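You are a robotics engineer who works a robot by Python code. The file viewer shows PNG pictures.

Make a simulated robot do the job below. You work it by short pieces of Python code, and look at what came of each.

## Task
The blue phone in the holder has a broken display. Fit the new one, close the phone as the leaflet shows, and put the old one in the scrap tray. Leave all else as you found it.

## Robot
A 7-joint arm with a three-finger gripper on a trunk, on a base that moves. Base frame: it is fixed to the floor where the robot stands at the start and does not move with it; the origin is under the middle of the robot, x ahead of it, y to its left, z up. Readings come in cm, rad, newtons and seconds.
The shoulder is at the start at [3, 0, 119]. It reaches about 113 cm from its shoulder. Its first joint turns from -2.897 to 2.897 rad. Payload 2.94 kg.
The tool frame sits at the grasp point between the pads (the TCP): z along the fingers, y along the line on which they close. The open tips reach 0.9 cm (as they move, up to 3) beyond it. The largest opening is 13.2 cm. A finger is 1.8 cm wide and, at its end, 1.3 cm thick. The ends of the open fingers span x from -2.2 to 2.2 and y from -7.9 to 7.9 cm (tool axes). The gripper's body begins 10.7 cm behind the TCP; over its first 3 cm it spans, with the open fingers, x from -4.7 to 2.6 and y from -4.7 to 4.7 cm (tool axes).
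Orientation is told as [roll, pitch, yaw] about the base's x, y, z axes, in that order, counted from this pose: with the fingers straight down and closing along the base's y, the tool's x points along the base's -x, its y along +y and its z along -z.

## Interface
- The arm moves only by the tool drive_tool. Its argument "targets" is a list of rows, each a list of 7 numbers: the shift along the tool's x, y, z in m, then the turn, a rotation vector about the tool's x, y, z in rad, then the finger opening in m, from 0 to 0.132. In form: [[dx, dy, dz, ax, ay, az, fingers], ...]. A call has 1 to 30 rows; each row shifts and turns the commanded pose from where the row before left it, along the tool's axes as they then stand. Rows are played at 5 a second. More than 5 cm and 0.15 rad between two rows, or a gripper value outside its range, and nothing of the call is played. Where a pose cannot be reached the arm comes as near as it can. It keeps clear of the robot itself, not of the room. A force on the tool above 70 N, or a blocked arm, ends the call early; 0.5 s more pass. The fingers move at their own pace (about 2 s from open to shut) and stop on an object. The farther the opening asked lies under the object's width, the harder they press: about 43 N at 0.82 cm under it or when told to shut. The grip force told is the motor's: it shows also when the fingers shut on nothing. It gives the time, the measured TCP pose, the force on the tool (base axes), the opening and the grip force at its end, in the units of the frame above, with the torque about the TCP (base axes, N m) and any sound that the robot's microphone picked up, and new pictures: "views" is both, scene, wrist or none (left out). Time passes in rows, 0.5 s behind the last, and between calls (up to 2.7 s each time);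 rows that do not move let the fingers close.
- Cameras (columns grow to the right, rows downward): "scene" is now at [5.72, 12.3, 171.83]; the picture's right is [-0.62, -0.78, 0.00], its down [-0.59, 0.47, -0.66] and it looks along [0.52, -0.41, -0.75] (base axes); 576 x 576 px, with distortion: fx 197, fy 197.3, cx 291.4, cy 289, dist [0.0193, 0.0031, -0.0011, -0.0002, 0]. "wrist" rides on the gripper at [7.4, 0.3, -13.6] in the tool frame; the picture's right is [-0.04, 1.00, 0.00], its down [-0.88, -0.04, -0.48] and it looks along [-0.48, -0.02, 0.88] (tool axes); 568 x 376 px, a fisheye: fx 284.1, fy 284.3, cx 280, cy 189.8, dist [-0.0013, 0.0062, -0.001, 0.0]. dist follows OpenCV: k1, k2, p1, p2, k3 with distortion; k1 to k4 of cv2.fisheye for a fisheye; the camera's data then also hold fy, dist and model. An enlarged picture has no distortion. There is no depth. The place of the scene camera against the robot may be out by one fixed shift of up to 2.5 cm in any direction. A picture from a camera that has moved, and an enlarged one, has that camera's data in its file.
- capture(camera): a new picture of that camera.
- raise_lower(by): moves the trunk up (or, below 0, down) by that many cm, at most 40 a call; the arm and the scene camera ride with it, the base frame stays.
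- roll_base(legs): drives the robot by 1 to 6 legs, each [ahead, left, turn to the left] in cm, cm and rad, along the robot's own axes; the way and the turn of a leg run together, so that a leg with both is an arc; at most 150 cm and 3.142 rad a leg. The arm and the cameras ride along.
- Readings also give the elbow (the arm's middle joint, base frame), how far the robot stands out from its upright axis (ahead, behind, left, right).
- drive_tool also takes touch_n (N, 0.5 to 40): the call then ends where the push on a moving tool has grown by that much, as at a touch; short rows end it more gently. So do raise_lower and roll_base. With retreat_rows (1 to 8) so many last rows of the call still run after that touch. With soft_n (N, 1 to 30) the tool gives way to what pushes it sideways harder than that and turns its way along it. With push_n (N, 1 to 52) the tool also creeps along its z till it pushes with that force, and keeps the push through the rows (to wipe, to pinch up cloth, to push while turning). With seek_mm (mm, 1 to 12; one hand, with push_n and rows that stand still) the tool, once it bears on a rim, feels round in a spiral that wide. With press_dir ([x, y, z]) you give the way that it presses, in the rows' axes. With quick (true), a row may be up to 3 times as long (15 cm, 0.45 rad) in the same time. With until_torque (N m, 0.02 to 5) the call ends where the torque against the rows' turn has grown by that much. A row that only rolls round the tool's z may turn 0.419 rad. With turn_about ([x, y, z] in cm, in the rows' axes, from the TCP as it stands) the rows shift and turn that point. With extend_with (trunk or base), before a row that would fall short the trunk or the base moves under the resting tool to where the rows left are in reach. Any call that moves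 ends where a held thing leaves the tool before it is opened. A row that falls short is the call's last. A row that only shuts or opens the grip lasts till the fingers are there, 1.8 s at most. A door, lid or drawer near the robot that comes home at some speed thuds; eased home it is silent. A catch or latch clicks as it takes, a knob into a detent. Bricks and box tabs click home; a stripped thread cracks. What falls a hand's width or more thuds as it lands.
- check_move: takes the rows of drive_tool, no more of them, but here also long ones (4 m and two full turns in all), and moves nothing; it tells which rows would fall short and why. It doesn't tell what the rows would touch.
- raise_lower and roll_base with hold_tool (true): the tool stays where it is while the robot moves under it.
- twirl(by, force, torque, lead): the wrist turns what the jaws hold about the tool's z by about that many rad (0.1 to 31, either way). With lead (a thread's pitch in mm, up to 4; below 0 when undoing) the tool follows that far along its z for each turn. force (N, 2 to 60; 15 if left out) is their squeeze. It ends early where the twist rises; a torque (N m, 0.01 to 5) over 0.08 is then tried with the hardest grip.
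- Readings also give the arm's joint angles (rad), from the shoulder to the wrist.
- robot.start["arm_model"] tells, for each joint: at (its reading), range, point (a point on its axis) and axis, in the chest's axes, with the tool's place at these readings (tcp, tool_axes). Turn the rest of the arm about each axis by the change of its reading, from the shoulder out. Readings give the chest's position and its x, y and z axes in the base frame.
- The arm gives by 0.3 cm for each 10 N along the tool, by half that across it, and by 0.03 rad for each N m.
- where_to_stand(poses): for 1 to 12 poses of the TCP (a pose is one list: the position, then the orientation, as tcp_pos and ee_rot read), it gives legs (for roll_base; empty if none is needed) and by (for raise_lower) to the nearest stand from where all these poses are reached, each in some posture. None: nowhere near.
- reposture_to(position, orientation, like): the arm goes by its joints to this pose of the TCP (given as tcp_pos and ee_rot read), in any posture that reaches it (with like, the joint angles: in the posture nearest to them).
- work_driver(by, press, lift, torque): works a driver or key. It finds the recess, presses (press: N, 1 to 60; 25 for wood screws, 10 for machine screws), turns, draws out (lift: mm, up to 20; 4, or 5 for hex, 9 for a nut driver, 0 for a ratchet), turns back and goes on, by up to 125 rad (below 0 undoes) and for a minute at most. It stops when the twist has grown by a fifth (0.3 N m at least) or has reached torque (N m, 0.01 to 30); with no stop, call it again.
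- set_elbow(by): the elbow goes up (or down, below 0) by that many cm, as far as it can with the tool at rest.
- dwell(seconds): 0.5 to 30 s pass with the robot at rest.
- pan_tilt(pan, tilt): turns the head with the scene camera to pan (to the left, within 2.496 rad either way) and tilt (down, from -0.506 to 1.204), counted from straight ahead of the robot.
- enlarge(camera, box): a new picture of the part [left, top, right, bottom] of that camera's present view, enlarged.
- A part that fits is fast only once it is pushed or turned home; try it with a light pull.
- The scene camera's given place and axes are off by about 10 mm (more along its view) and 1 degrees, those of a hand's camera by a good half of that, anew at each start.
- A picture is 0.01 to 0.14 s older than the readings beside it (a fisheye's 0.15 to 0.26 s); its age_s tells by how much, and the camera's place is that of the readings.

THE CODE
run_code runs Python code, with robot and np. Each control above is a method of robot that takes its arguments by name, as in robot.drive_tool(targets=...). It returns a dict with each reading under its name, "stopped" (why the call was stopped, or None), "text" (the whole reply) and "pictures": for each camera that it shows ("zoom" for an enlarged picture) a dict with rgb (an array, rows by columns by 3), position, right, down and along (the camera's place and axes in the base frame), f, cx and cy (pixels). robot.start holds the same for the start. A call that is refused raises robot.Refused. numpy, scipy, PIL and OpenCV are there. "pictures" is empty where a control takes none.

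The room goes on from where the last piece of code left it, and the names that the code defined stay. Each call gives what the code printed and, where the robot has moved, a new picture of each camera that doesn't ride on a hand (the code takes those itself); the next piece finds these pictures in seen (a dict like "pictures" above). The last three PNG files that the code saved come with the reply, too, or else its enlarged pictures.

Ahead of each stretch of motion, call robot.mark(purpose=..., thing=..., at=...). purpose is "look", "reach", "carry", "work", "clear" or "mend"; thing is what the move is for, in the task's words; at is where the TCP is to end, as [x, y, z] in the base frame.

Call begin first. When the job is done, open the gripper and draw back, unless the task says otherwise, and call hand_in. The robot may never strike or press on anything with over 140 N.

Request:
begin()

```text
The code runs in /workdir/runs/start0.
t: 0.0
tcp_pos: [39.64, -30.14, 108.09]
ee_rot: [0.002, 0.002, 0.0]
wrist_force: [0.6, -0.5, 0.3]
torque: [0.03, 0.01, 0.05]
gripper_width: 13.21
gripper_force: 0.0
joint angles: [0.693, 0.007, 0.445, 1.85, 0.002, 0.838, -0.693]
elbow: [13.43, -8.52, 159.69]
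trunk travel left (down, up): [-25.4, 28.6]
robot x, y, heading: [0.21, 0.07, 0.0]
stands out: [46.3, 27.0, 27.0, 39.1]
chest position: [0.34, -0.19, 119.02]
chest axes: [[1.0, 0.0, -0.0029], [0.0, 1.0, 0.0011], [0.0029, -0.0011, 1.0]]
head pan, tilt: [-0.67, 0.848]
at 0 s; pictures: scene
```

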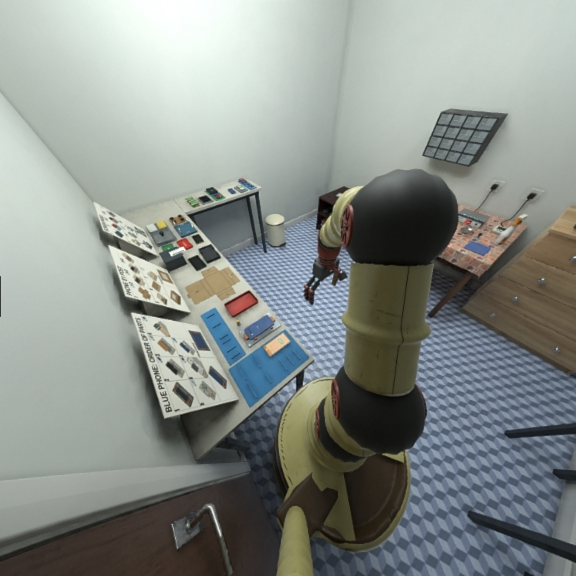

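```python
print(robot.start.keys())
print(robot.start['arm_model'])
p=robot.start['pictures']['scene']
print({k:v for k,v in p.items() if k!='rgb'})
from PIL import Image
def sv(r,name,cam='zoom'):
    Image.fromarray(r['pictures'][cam]['rgb']).save(name)
r=robot.enlarge(camera='scene',box=[125,305,245,425]); sv(r,'a.png'); print(r['text'])
r=robot.enlarge(camera='scene',box=[195,285,320,410]); sv(r,'b.png')
r=robot.enlarge(camera='scene',box=[135,200,245,310]); sv(r,'c.png')
```

```text
dict_keys(['stopped', 'text', 't', 'tcp_pos', 'ee_rot', 'wrist_force', 'torque', 'gripper_width', 'gripper_force', 'joint angles', 'elbow', 'trunk travel left (down, up)', 'robot x, y, heading', 'stands out', 'chest position', 'chest axes', 'head pan, tilt', 'pictures', 'arm_model'])
{'at': [0.69237, 0.0075, 0.44436, 1.85057, 0.0014, 0.83758, -0.69342], 'range': [[-2.86234, 2.86234], [-1.46608, 2.05949], [-0.45379, 1.65806], [0.03491, 2.56563], [-2.86234, 2.86234], [-2.00713, 2.00713], [-3.00197, 3.00197]], 'point': [[2.7, 0.11, -17.68], [2.65, 0.13, 0.11], [2.72, 0.04, 22.47], [13.06, -8.56, 40.81], [22.78, -16.61, 35.12], [38.91, -29.97, 16.42], [38.94, -29.97, 9.42]], 'axis': [[0.0029, -0.0011, -1.0], [0.6384, 0.7697, 0.001], [0.6384, 0.7697, 0.001], [0.6384, 0.7697, 0.001], [0.5746, -0.4757, -0.666], [0.6392, 0.7691, 0.0021], [0.0048, -0.0012, -1.0]], 'slides': [False, False, False, False, False, False, False], 'tcp': [39.03, -30.0, -10.38], 'tool_axes': [[-1.0, 0.0001, -0.0048], [0.0001, 1.0, -0.0012], [0.0048, -0.0012, -1.0]]}
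{'position': array([  5.72,  12.3 , 171.83]), 'right': array([-0.6216, -0.7833,  0.001 ]), 'down': array([-0.5892,  0.4667, -0.6596]), 'along': array([ 0.5162, -0.4106, -0.7516]), 'f': 197.0, 'cx': 291.4, 'cy': 289.0, 'fy': 197.3, 'dist': array([ 0.0193,  0.0031, -0.0011, -0.0002,  0.    ]), 'model': 'radial', 'age_s': 0.029}
4.85 times; it has an f, cx and cy of its own
at 0 s; pictures: a.png, b.png, c.png
```

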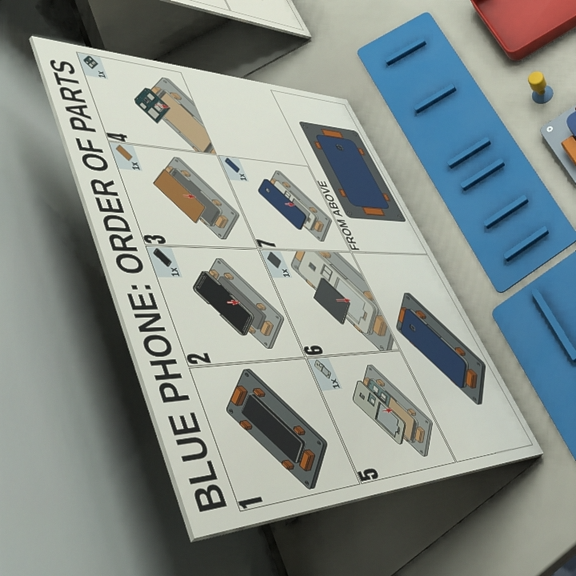

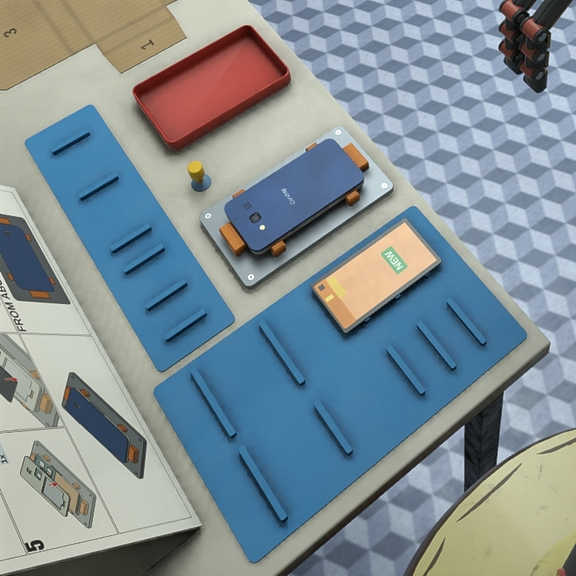

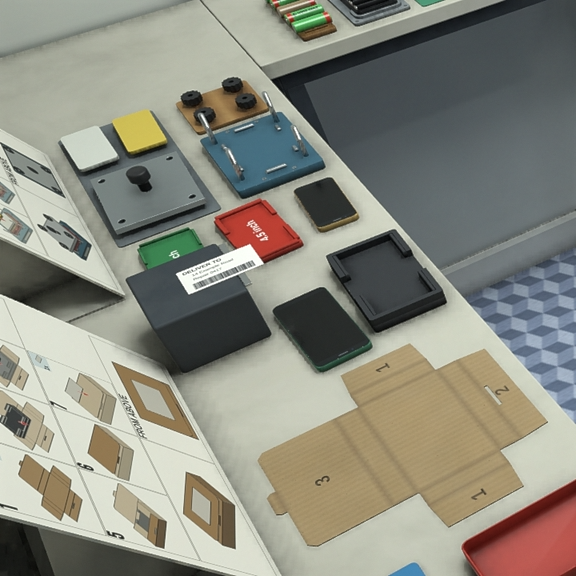

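```python
import cv2
def camd(p): return {k:(np.round(v,4) if isinstance(v,np.ndarray) else v) for k,v in p.items() if k!='rgb'}
r1=robot.enlarge(camera='scene',box=[128,310,224,406]); 
r2=robot.enlarge(camera='scene',box=[145,325,241,421]);
r3=robot.enlarge(camera='scene',box=[215,282,311,378]);
for r,n in ((r1,'a.png'),(r2,'b.png')):
    im=Image.fromarray(r['pictures']['zoom']['rgb']).rotate(-100,resample=Image.BICUBIC,expand=True)
    im.resize((im.width*2,im.height*2),Image.LANCZOS).save(n)
im=Image.fromarray(r3['pictures']['zoom']['rgb']); im.resize((im.width*2,im.height*2),Image.LANCZOS).save('c.png')
print(camd(r3['pictures']['zoom']))
```

```text
{'position': array([  5.72,  12.3 , 171.83]), 'right': array([-0.6216, -0.7833,  0.001 ]), 'down': array([-0.5892,  0.4667, -0.6596]), 'along': array([ 0.5162, -0.4106, -0.7516]), 'f': 1185.0, 'cx': 457.8, 'cy': 42.5, 'age_s': 0.029}
at 0 s; pictures: a.png, b.png, c.png
```

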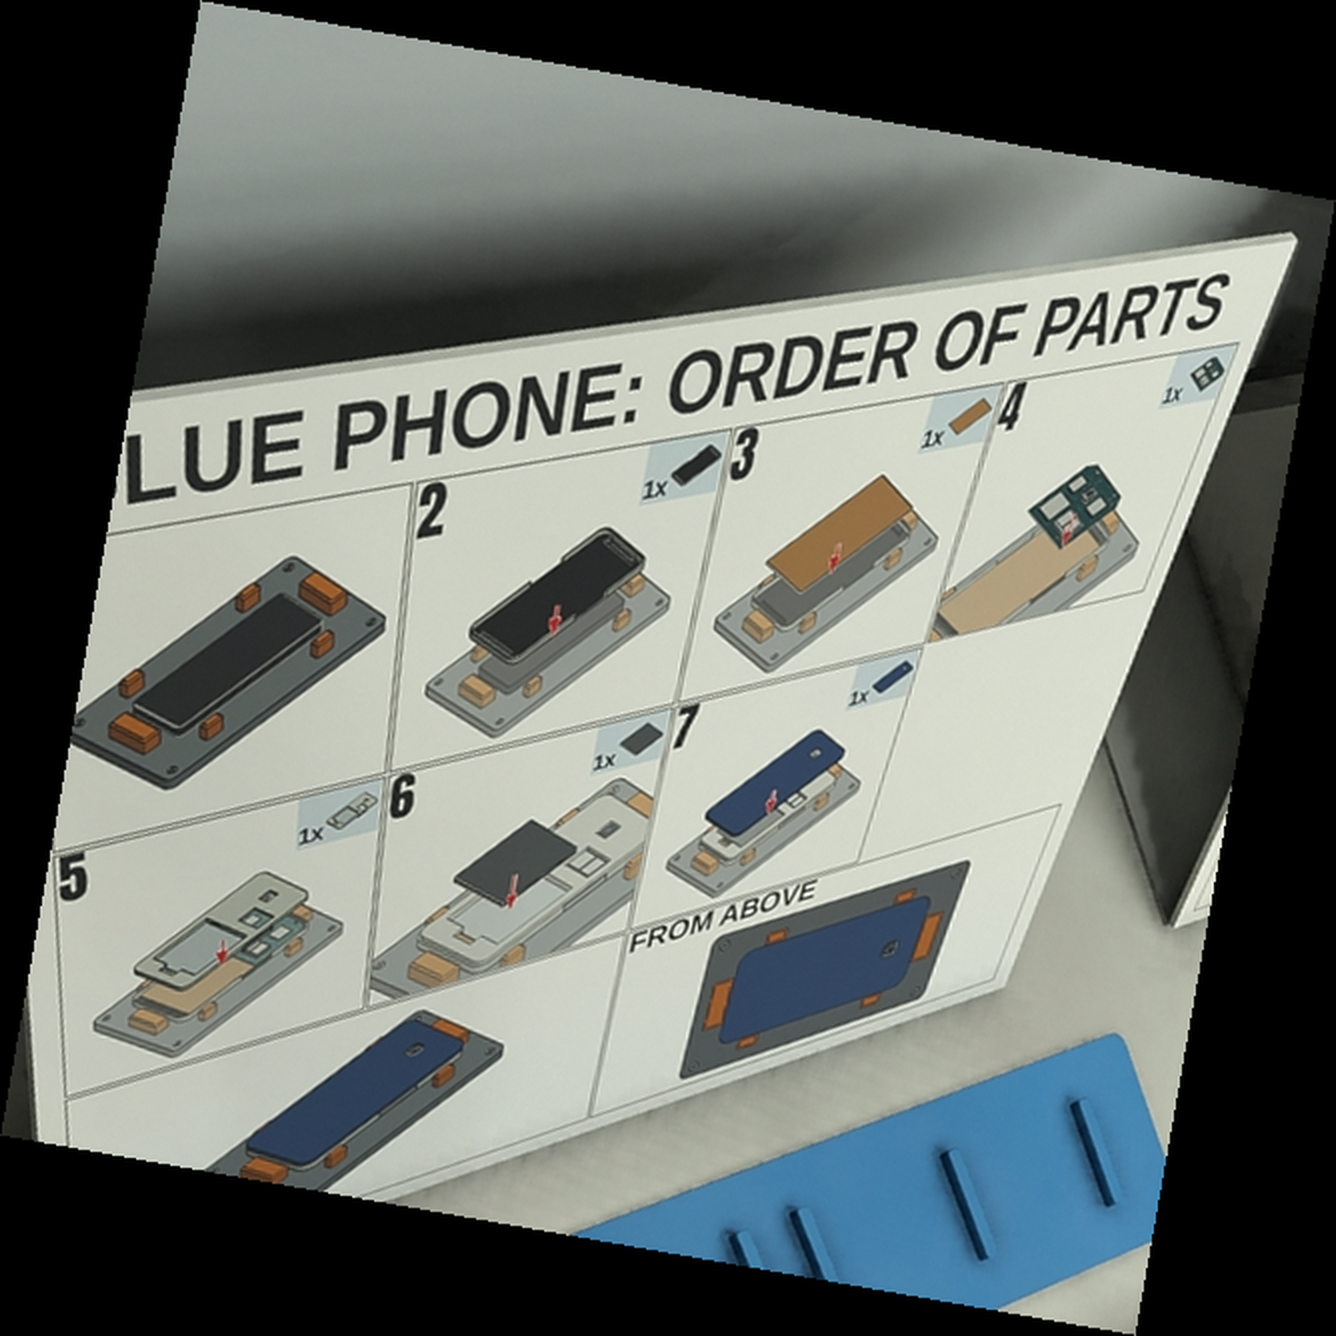

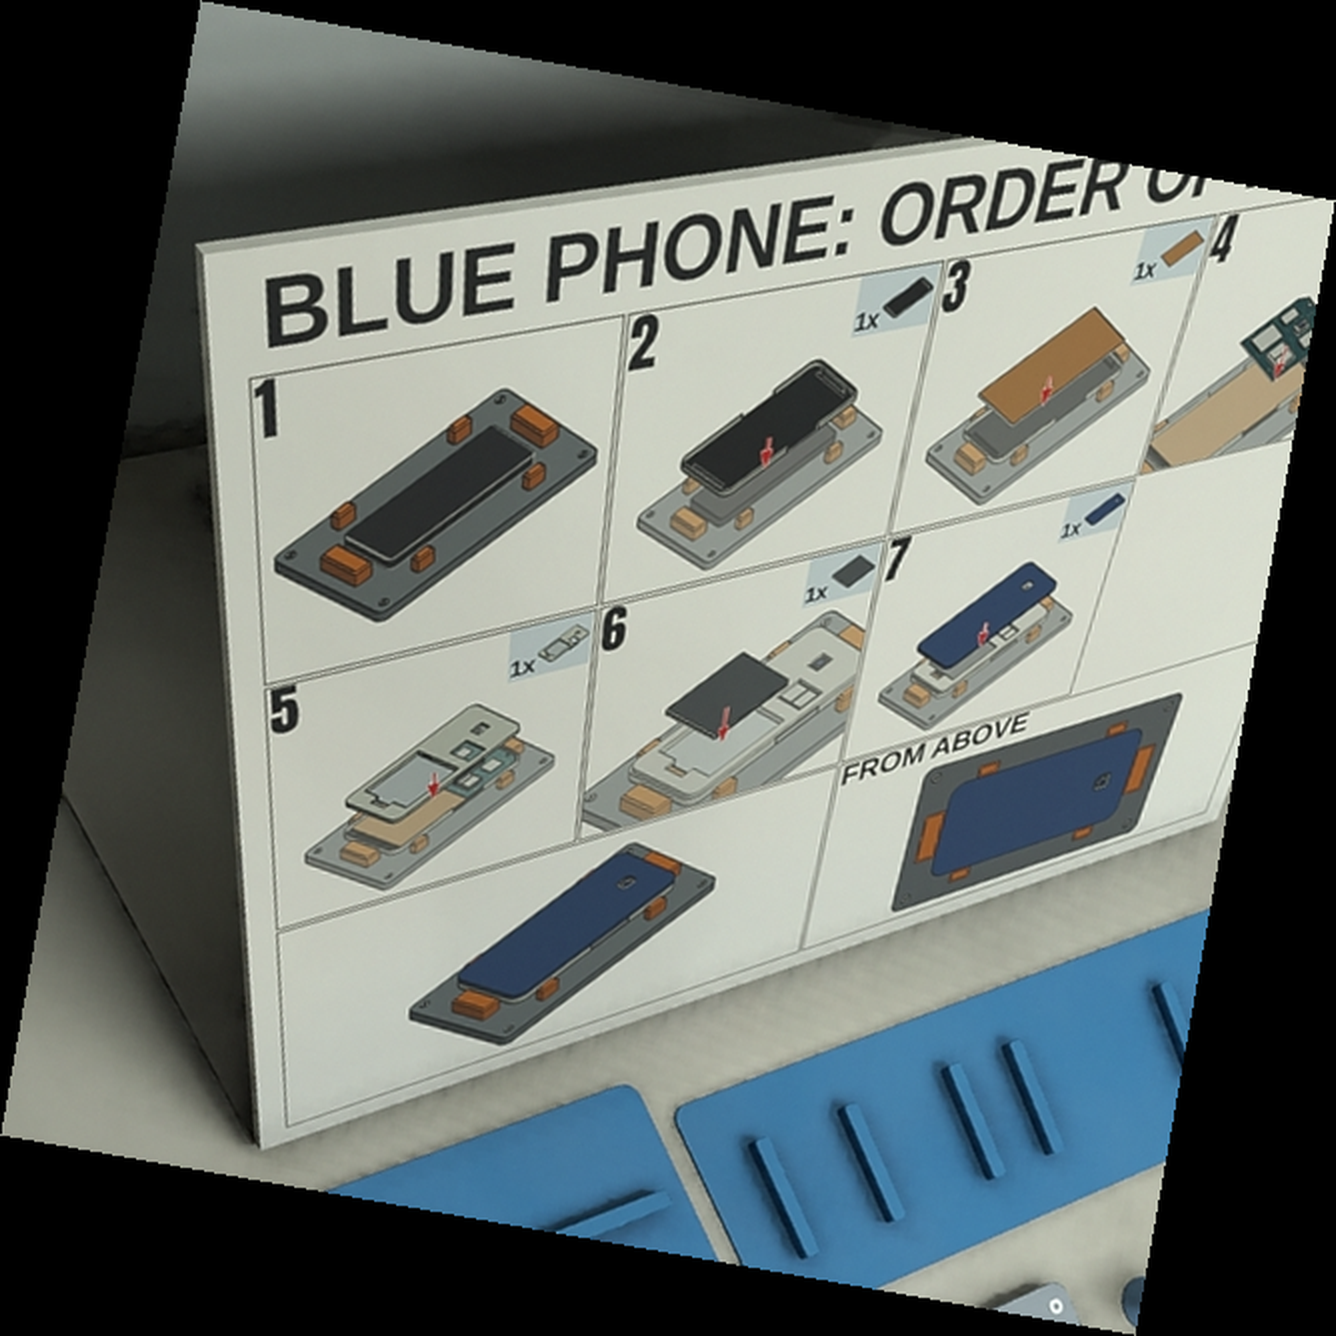

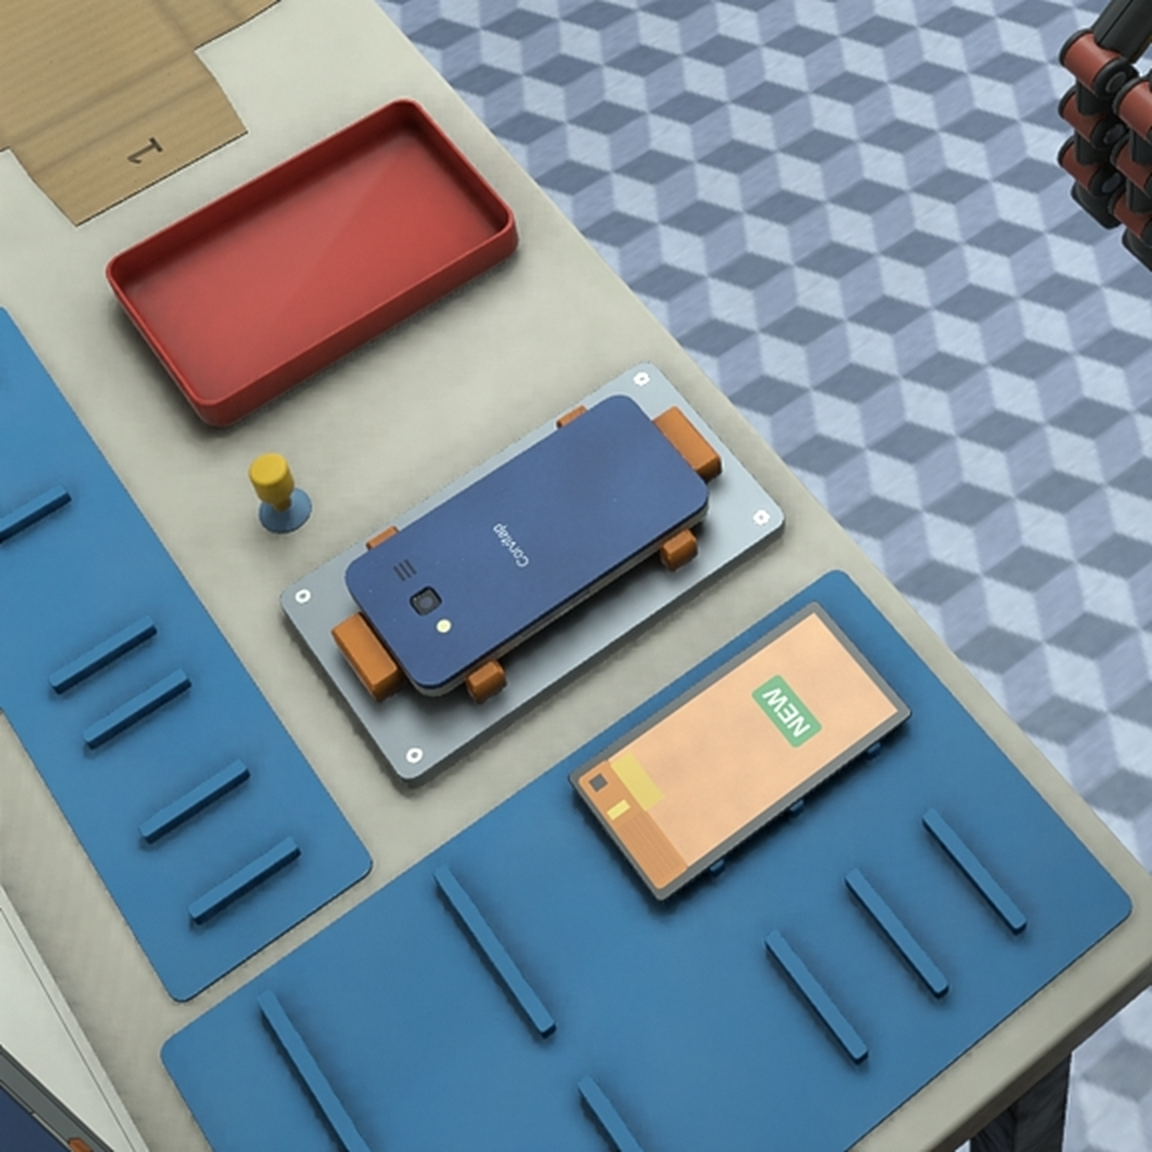

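```python
rw=robot.capture(camera='wrist'); print(rw['text']); print(camd(rw['pictures']['wrist']))
def big(rgb,name,s=2):
    im=Image.fromarray(rgb); im.resize((int(im.width*s),int(im.height*s)),Image.LANCZOS).save(name)
big(rw['pictures']['wrist']['rgb'],'a.png')
r=robot.enlarge(camera='scene',box=[280,225,376,321]); big(r['pictures']['zoom']['rgb'],'b.png')
big(robot.start['pictures']['scene']['rgb'],'c.png')
```

```text
taken
{'position': array([ 32.3 , -29.9 , 121.71]), 'right': array([4.45e-02, 9.99e-01, 8.00e-04]), 'down': array([ 0.8787, -0.0395,  0.4757]), 'along': array([ 0.4753, -0.0205, -0.8796]), 'f': 284.1, 'cx': 280.0, 'cy': 189.8, 'fy': 284.3, 'dist': array([-0.0013,  0.0062, -0.001 ,  0.    ]), 'model': 'fisheye', 'age_s': 0.197}
at 0 s; pictures: a.png, b.png, c.png
```

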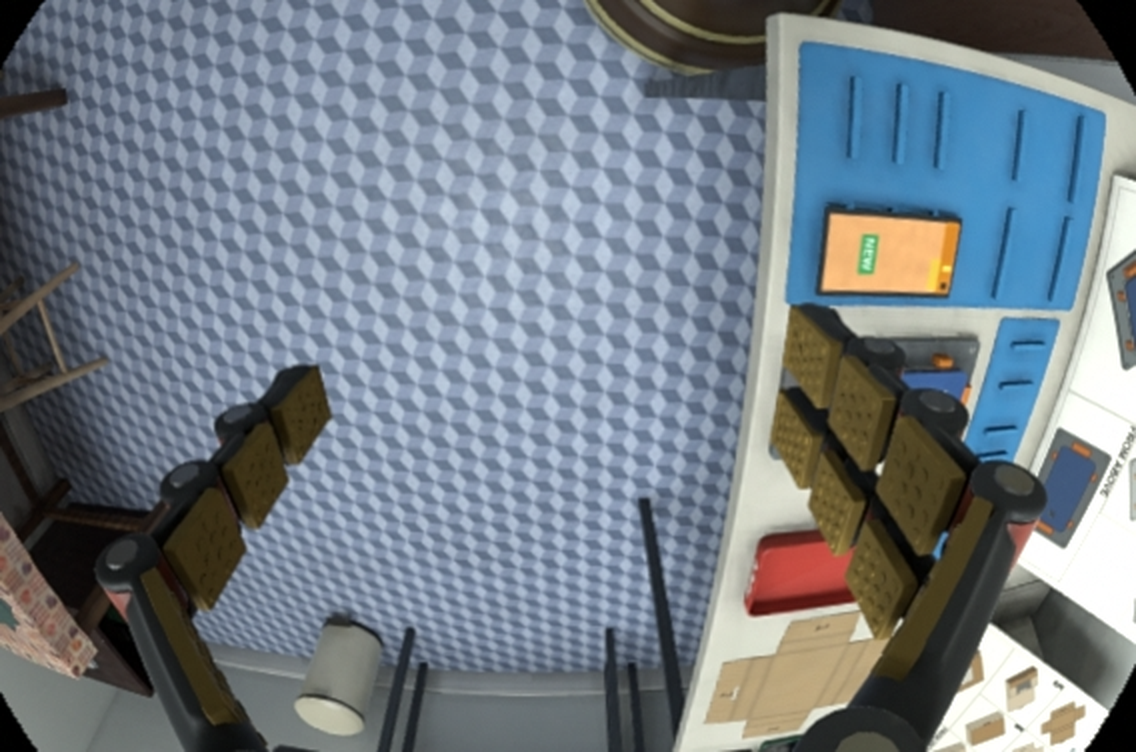

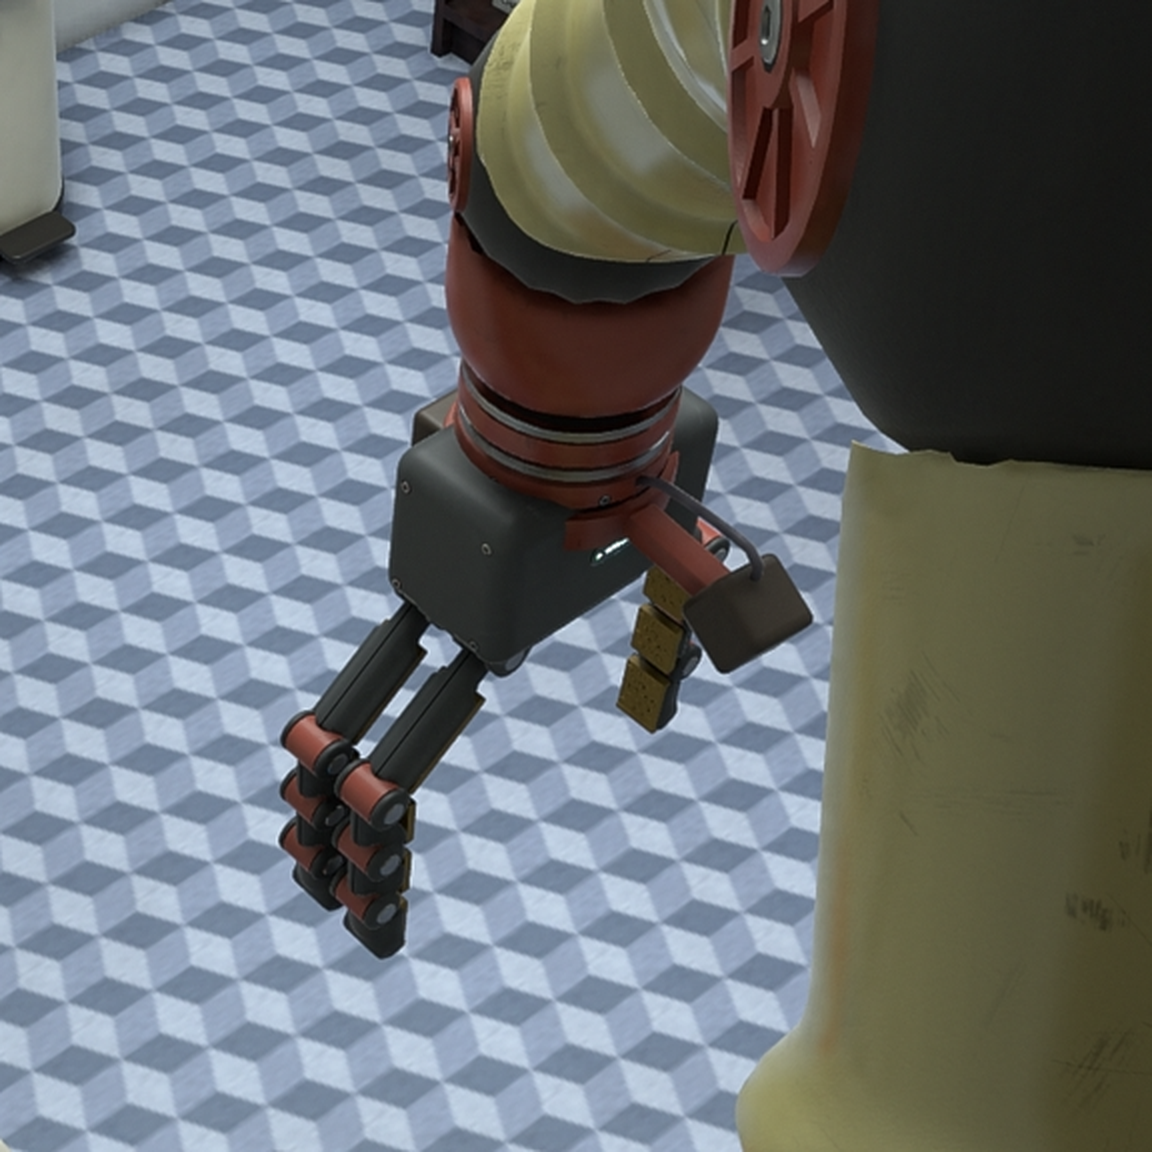

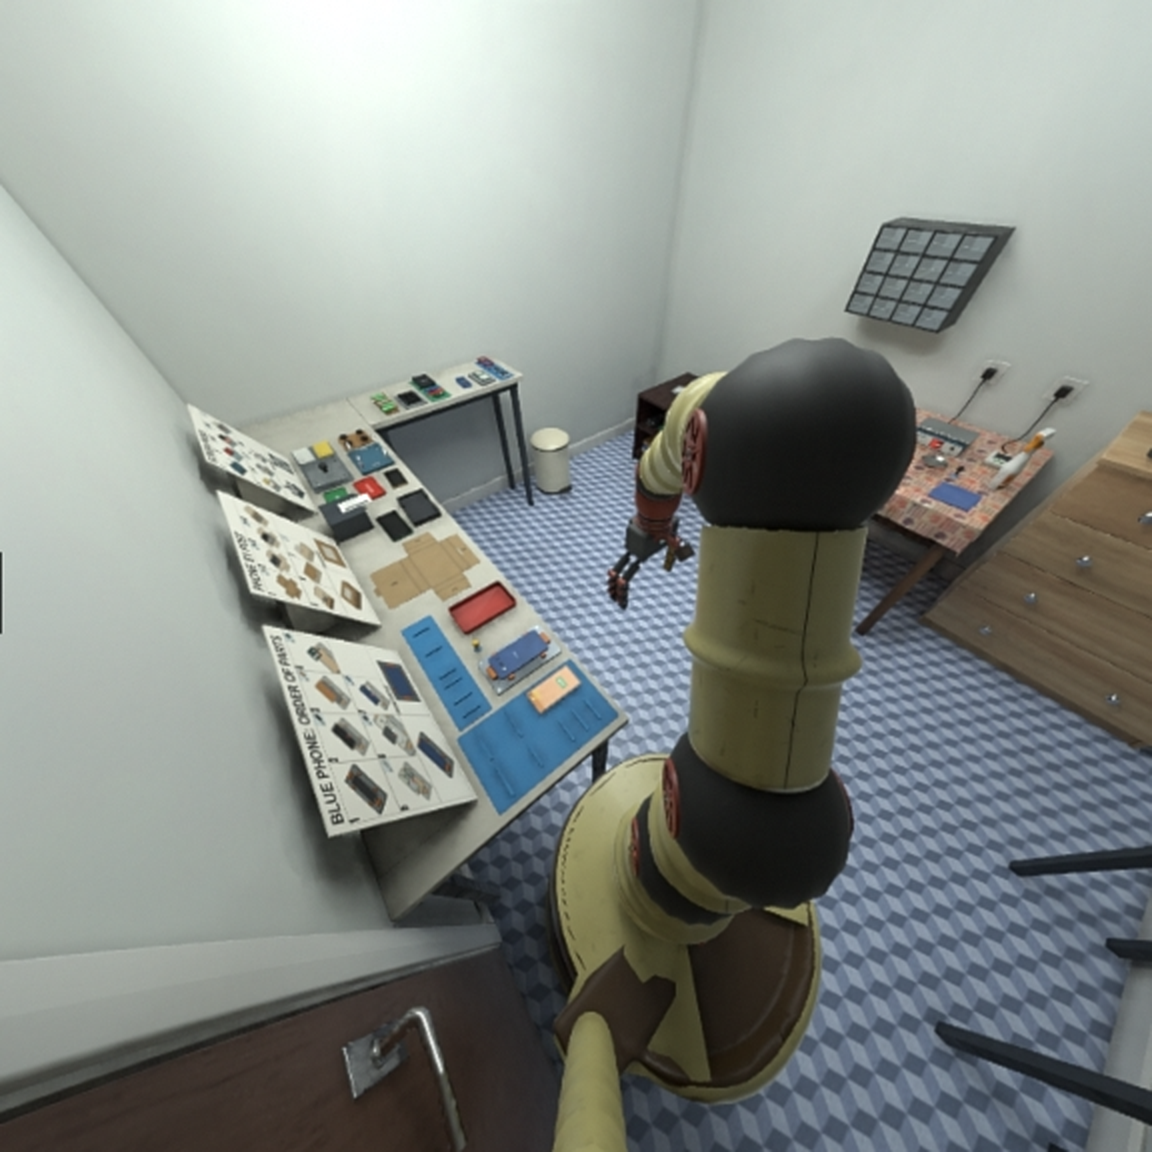

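```python
from scipy.spatial.transform import Rotation as Rot
def ray(p,u,v):
    f=p['f']; fy=p.get('fy',f)
    x=(u-p['cx'])/f; y=(v-p['cy'])/fy
    m=p.get('model')
    if m=='fisheye':
        K=np.array([[f,0,p['cx']],[0,fy,p['cy']],[0,0,1.]])
        x,y=cv2.fisheye.undistortPoints(np.array([[[u,v]]],float),K,np.array(p['dist'],float))[0,0]
    elif m=='radial':
        K=np.array([[f,0,p['cx']],[0,fy,p['cy']],[0,0,1.]])
        x,y=cv2.undistortPoints(np.array([[[u,v]]],float),K,np.array(p['dist'],float))[0,0]
    d=x*p['right']+y*p['down']+p['along']
    return np.array(p['position'],float),d/np.linalg.norm(d)
def hit(p,u,v,z):
    o,d=ray(p,u,v); return o+d*(z-o[2])/d[2]
def proj(p,P):
    P=np.asarray(P,float); sh=P.shape[:-1]; Q=P.reshape(-1,3)-p['position']
    X=Q@p['right'];Y=Q@p['down'];Z=Q@p['along']
    f=p['f']; fy=p.get('fy',f); m=p.get('model')
    if m=='fisheye':
        r=np.hypot(X,Y); th=np.arctan2(r,Z); k=p['dist']
        td=th*(1+k[0]*th**2+k[1]*th**4+k[2]*th**6+k[3]*th**8)
        x=td*X/np.maximum(r,1e-9); y=td*Y/np.maximum(r,1e-9)
    else:
        x=X/Z;y=Y/Z
        if m=='radial':
            k1,k2,p1,p2,k3=p['dist']; r2=x*x+y*y; c=1+k1*r2+k2*r2**2+k3*r2**3
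            x,y=x*c+2*p1*x*y+p2*(r2+2*x*x), y*c+p1*(r2+2*y*y)+2*p2*x*y
    return np.stack([f*x+p['cx'],fy*y+p['cy']],-1).reshape(sh+(2,))
def tri(rays):
    A=np.zeros((3,3));b=np.zeros(3)
    for o,d in rays:
        M=np.eye(3)-np.outer(d,d);A+=M;b+=M@o
    P=np.linalg.solve(A,b)
    return P,[round(float(np.linalg.norm(np.cross(P-o,d))),3) for o,d in rays]
S0=r3['pictures']['zoom']
W0f=rw['pictures']['wrist']
r=robot.enlarge(camera='wrist',box=[370,10,568,170]); W0=r['pictures']['zoom']; print(r['text'],camd(W0),W0['rgb'].shape)
big(W0['rgb'],'a.png')
r=robot.enlarge(camera='wrist',box=[395,90,495,160]); W0b=r['pictures']['zoom']; print(r['text'],camd(W0b),W0b['rgb'].shape)
big(W0b['rgb'],'b.png')
```

```text
0.96 times; it has an f, cx and cy of its own {'position': array([ 32.3 , -29.9 , 121.71]), 'right': array([4.45e-02, 9.99e-01, 8.00e-04]), 'down': array([ 0.8787, -0.0395,  0.4757]), 'along': array([ 0.4753, -0.0205, -0.8796]), 'f': 274.1, 'cx': -20.0, 'cy': 587.6, 'age_s': 0.197} (568, 568, 3)
3.53 times; it has an f, cx and cy of its own {'position': array([ 32.3 , -29.9 , 121.71]), 'right': array([4.45e-02, 9.99e-01, 8.00e-04]), 'down': array([ 0.8787, -0.0395,  0.4757]), 'along': array([ 0.4753, -0.0205, -0.8796]), 'f': 1001.7, 'cx': -431.2, 'cy': 571.2, 'age_s': 0.197} (568, 568, 3)
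at 0 s; pictures: a.png, b.png
```

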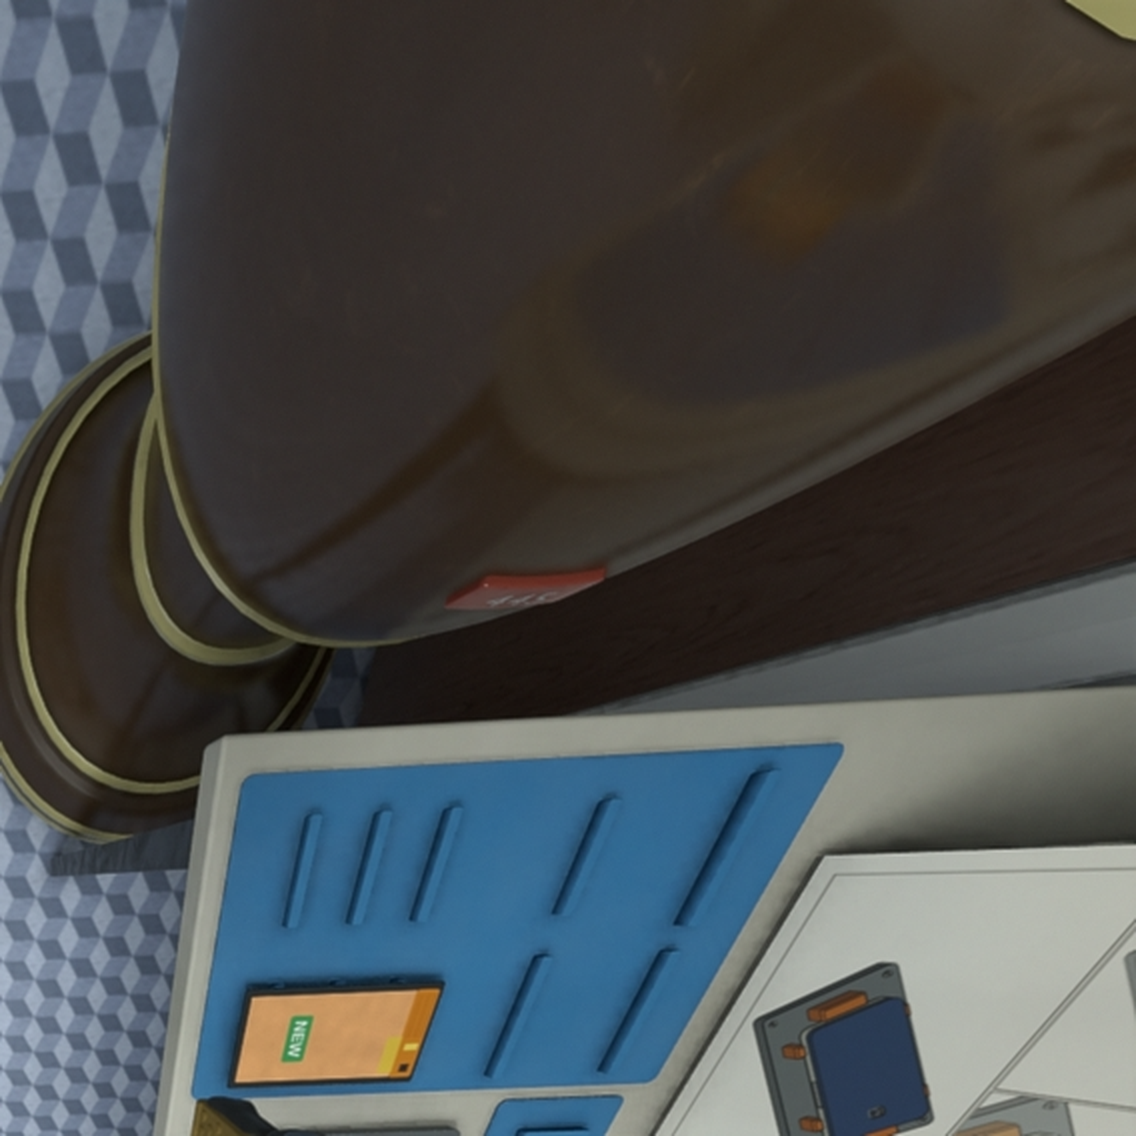

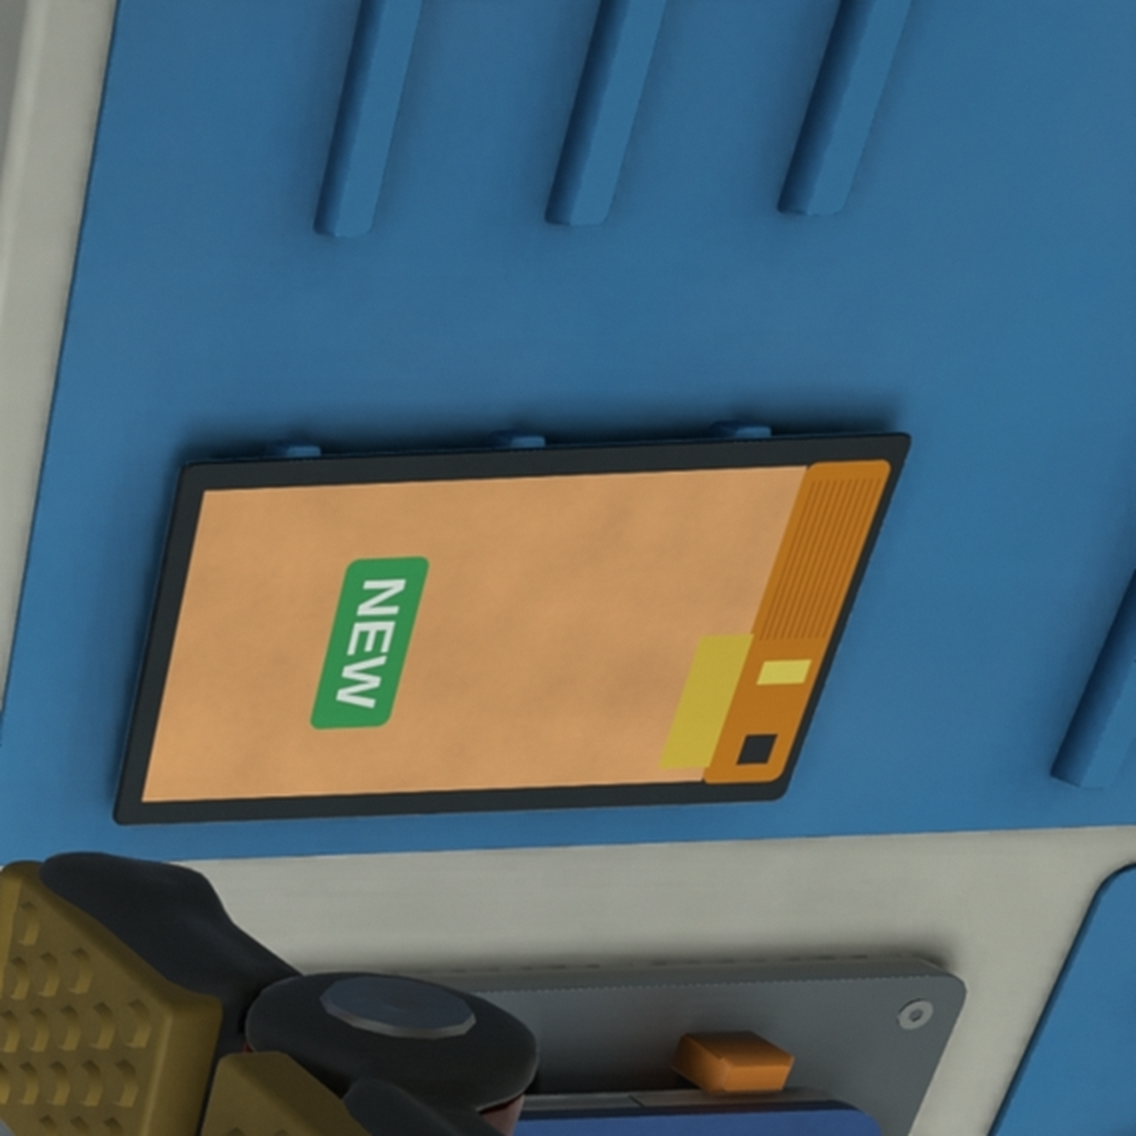

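```python
def b2(u,v,s=2): return ((u+0.5)/s-0.5,(v+0.5)/s-0.5)
pairs=[((897,711),(205,491)),((813,613),(142,802)),((598,782),(757,749)),((618,809),(784,672)),((414,755),(916,1014))]
for a,b in pairs:
    print(tri([ray(S0,*b2(*a)),ray(W0b,*b2(*b))]))
from PIL import ImageDraw
def ortho(p,z,x0,x1,y0,y1,s=20,grid=5,name=None):
    # picture: right = +x, up = +y
    xs=np.arange(x0,x1,1/s); ys=np.arange(y1,y0,-1/s)
    X,Y=np.meshgrid(xs,ys); P=np.stack([X,Y,np.full_like(X,z)],-1)
    uv=proj(p,P).astype(np.float32)
    im=cv2.remap(p['rgb'],uv[...,0],uv[...,1],cv2.INTER_CUBIC)
    if name:
        I=Image.fromarray(im); d=ImageDraw.Draw(I,'RGBA')
        if grid:
            for x in np.arange(np.ceil(x0/grid)*grid,x1,grid):
                d.line([((x-x0)*s,0),((x-x0)*s,I.height)],fill=(255,255,0,70)); d.text(((x-x0)*s+2,2),'%g'%x,fill=(255,0,255,255))
            for y in np.arange(np.ceil(y0/grid)*grid,y1,grid):
                d.line([(0,(y1-y)*s),(I.width,(y1-y)*s)],fill=(255,255,0,70)); d.text((2,(y1-y)*s+2),'%g'%y,fill=(255,0,255,255))
        I.save(name)
    return im
r=robot.enlarge(camera='scene',box=[190,280,320,410]); S1=r['pictures']['zoom']
P,_=tri([ray(S0,*b2(598,782)),ray(W0b,*b2(757,749))])
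ortho(S1,P[2]-0.8,20,85,-15,40,s=18,name='a.png');
```

```text
(array([ 38.95970187, -13.03889643,  88.29659811]), [0.228, 0.228])
(array([ 44.2080334 , -13.03676546,  88.3437709 ]), [0.178, 0.178])
(array([43.72359732, -2.58782065, 88.15670556]), [0.243, 0.243])
(array([42.38659984, -2.57994165, 88.14350787]), [0.249, 0.249])
(array([49.02344477,  2.20536467, 87.98036122]), [0.242, 0.242])
at 0 s; pictures: a.png
```

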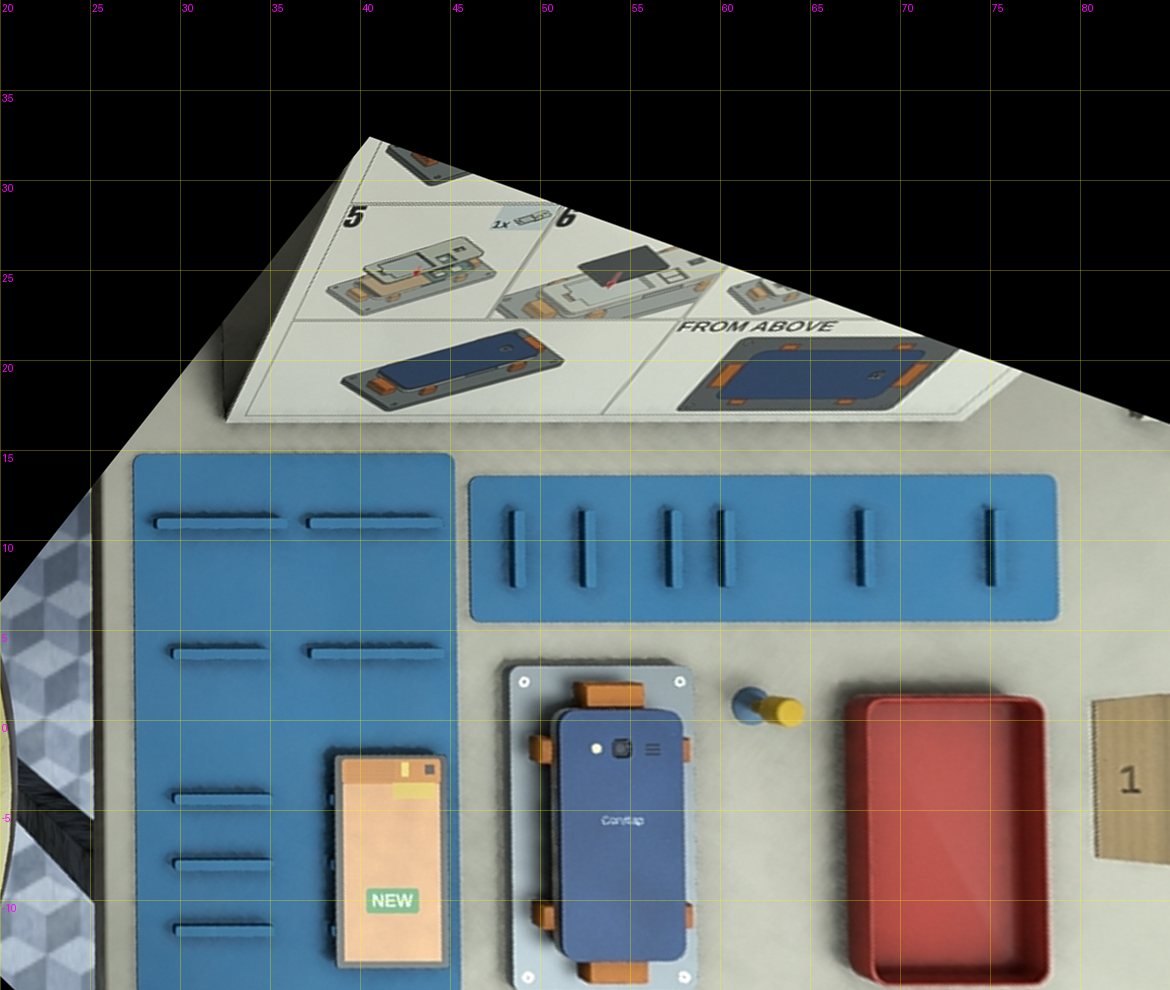

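```python
def zoom(cam,box,name=None,s=2,rot=0):
    r=robot.enlarge(camera=cam,box=[float(b) for b in box]); p=r['pictures']['zoom']
    if name:
        im=Image.fromarray(p['rgb'])
        im=im.resize((int(im.width*s),int(im.height*s)),Image.LANCZOS)
        if rot: im=im.rotate(rot,expand=True,resample=Image.BICUBIC)
        im.save(name)
    print(r['text'][:12],end='; ')
    return p
for P in ([40,25,100],[50,25,100],[60,25,100],[70,30,108],[50,30,108]):
    print(proj(W0f,P))
zoom('scene',[160,372,200,412],'a.png',rot=-90)
zoom('scene',[155,348,195,388],'b.png',rot=-90)
zoom('scene',[180,350,230,400],'c.png',rot=-90)
```

```text
[621.5052954  154.30622191]
[602.13041809 207.51890509]
[579.81182736 253.18645689]
[588.92521676 311.62946735]
[640.73241296 229.49210481]
14.56 times;; 14.50 times;; 11.62 times;;
at 0 s; pictures: a.png, b.png, c.png
```

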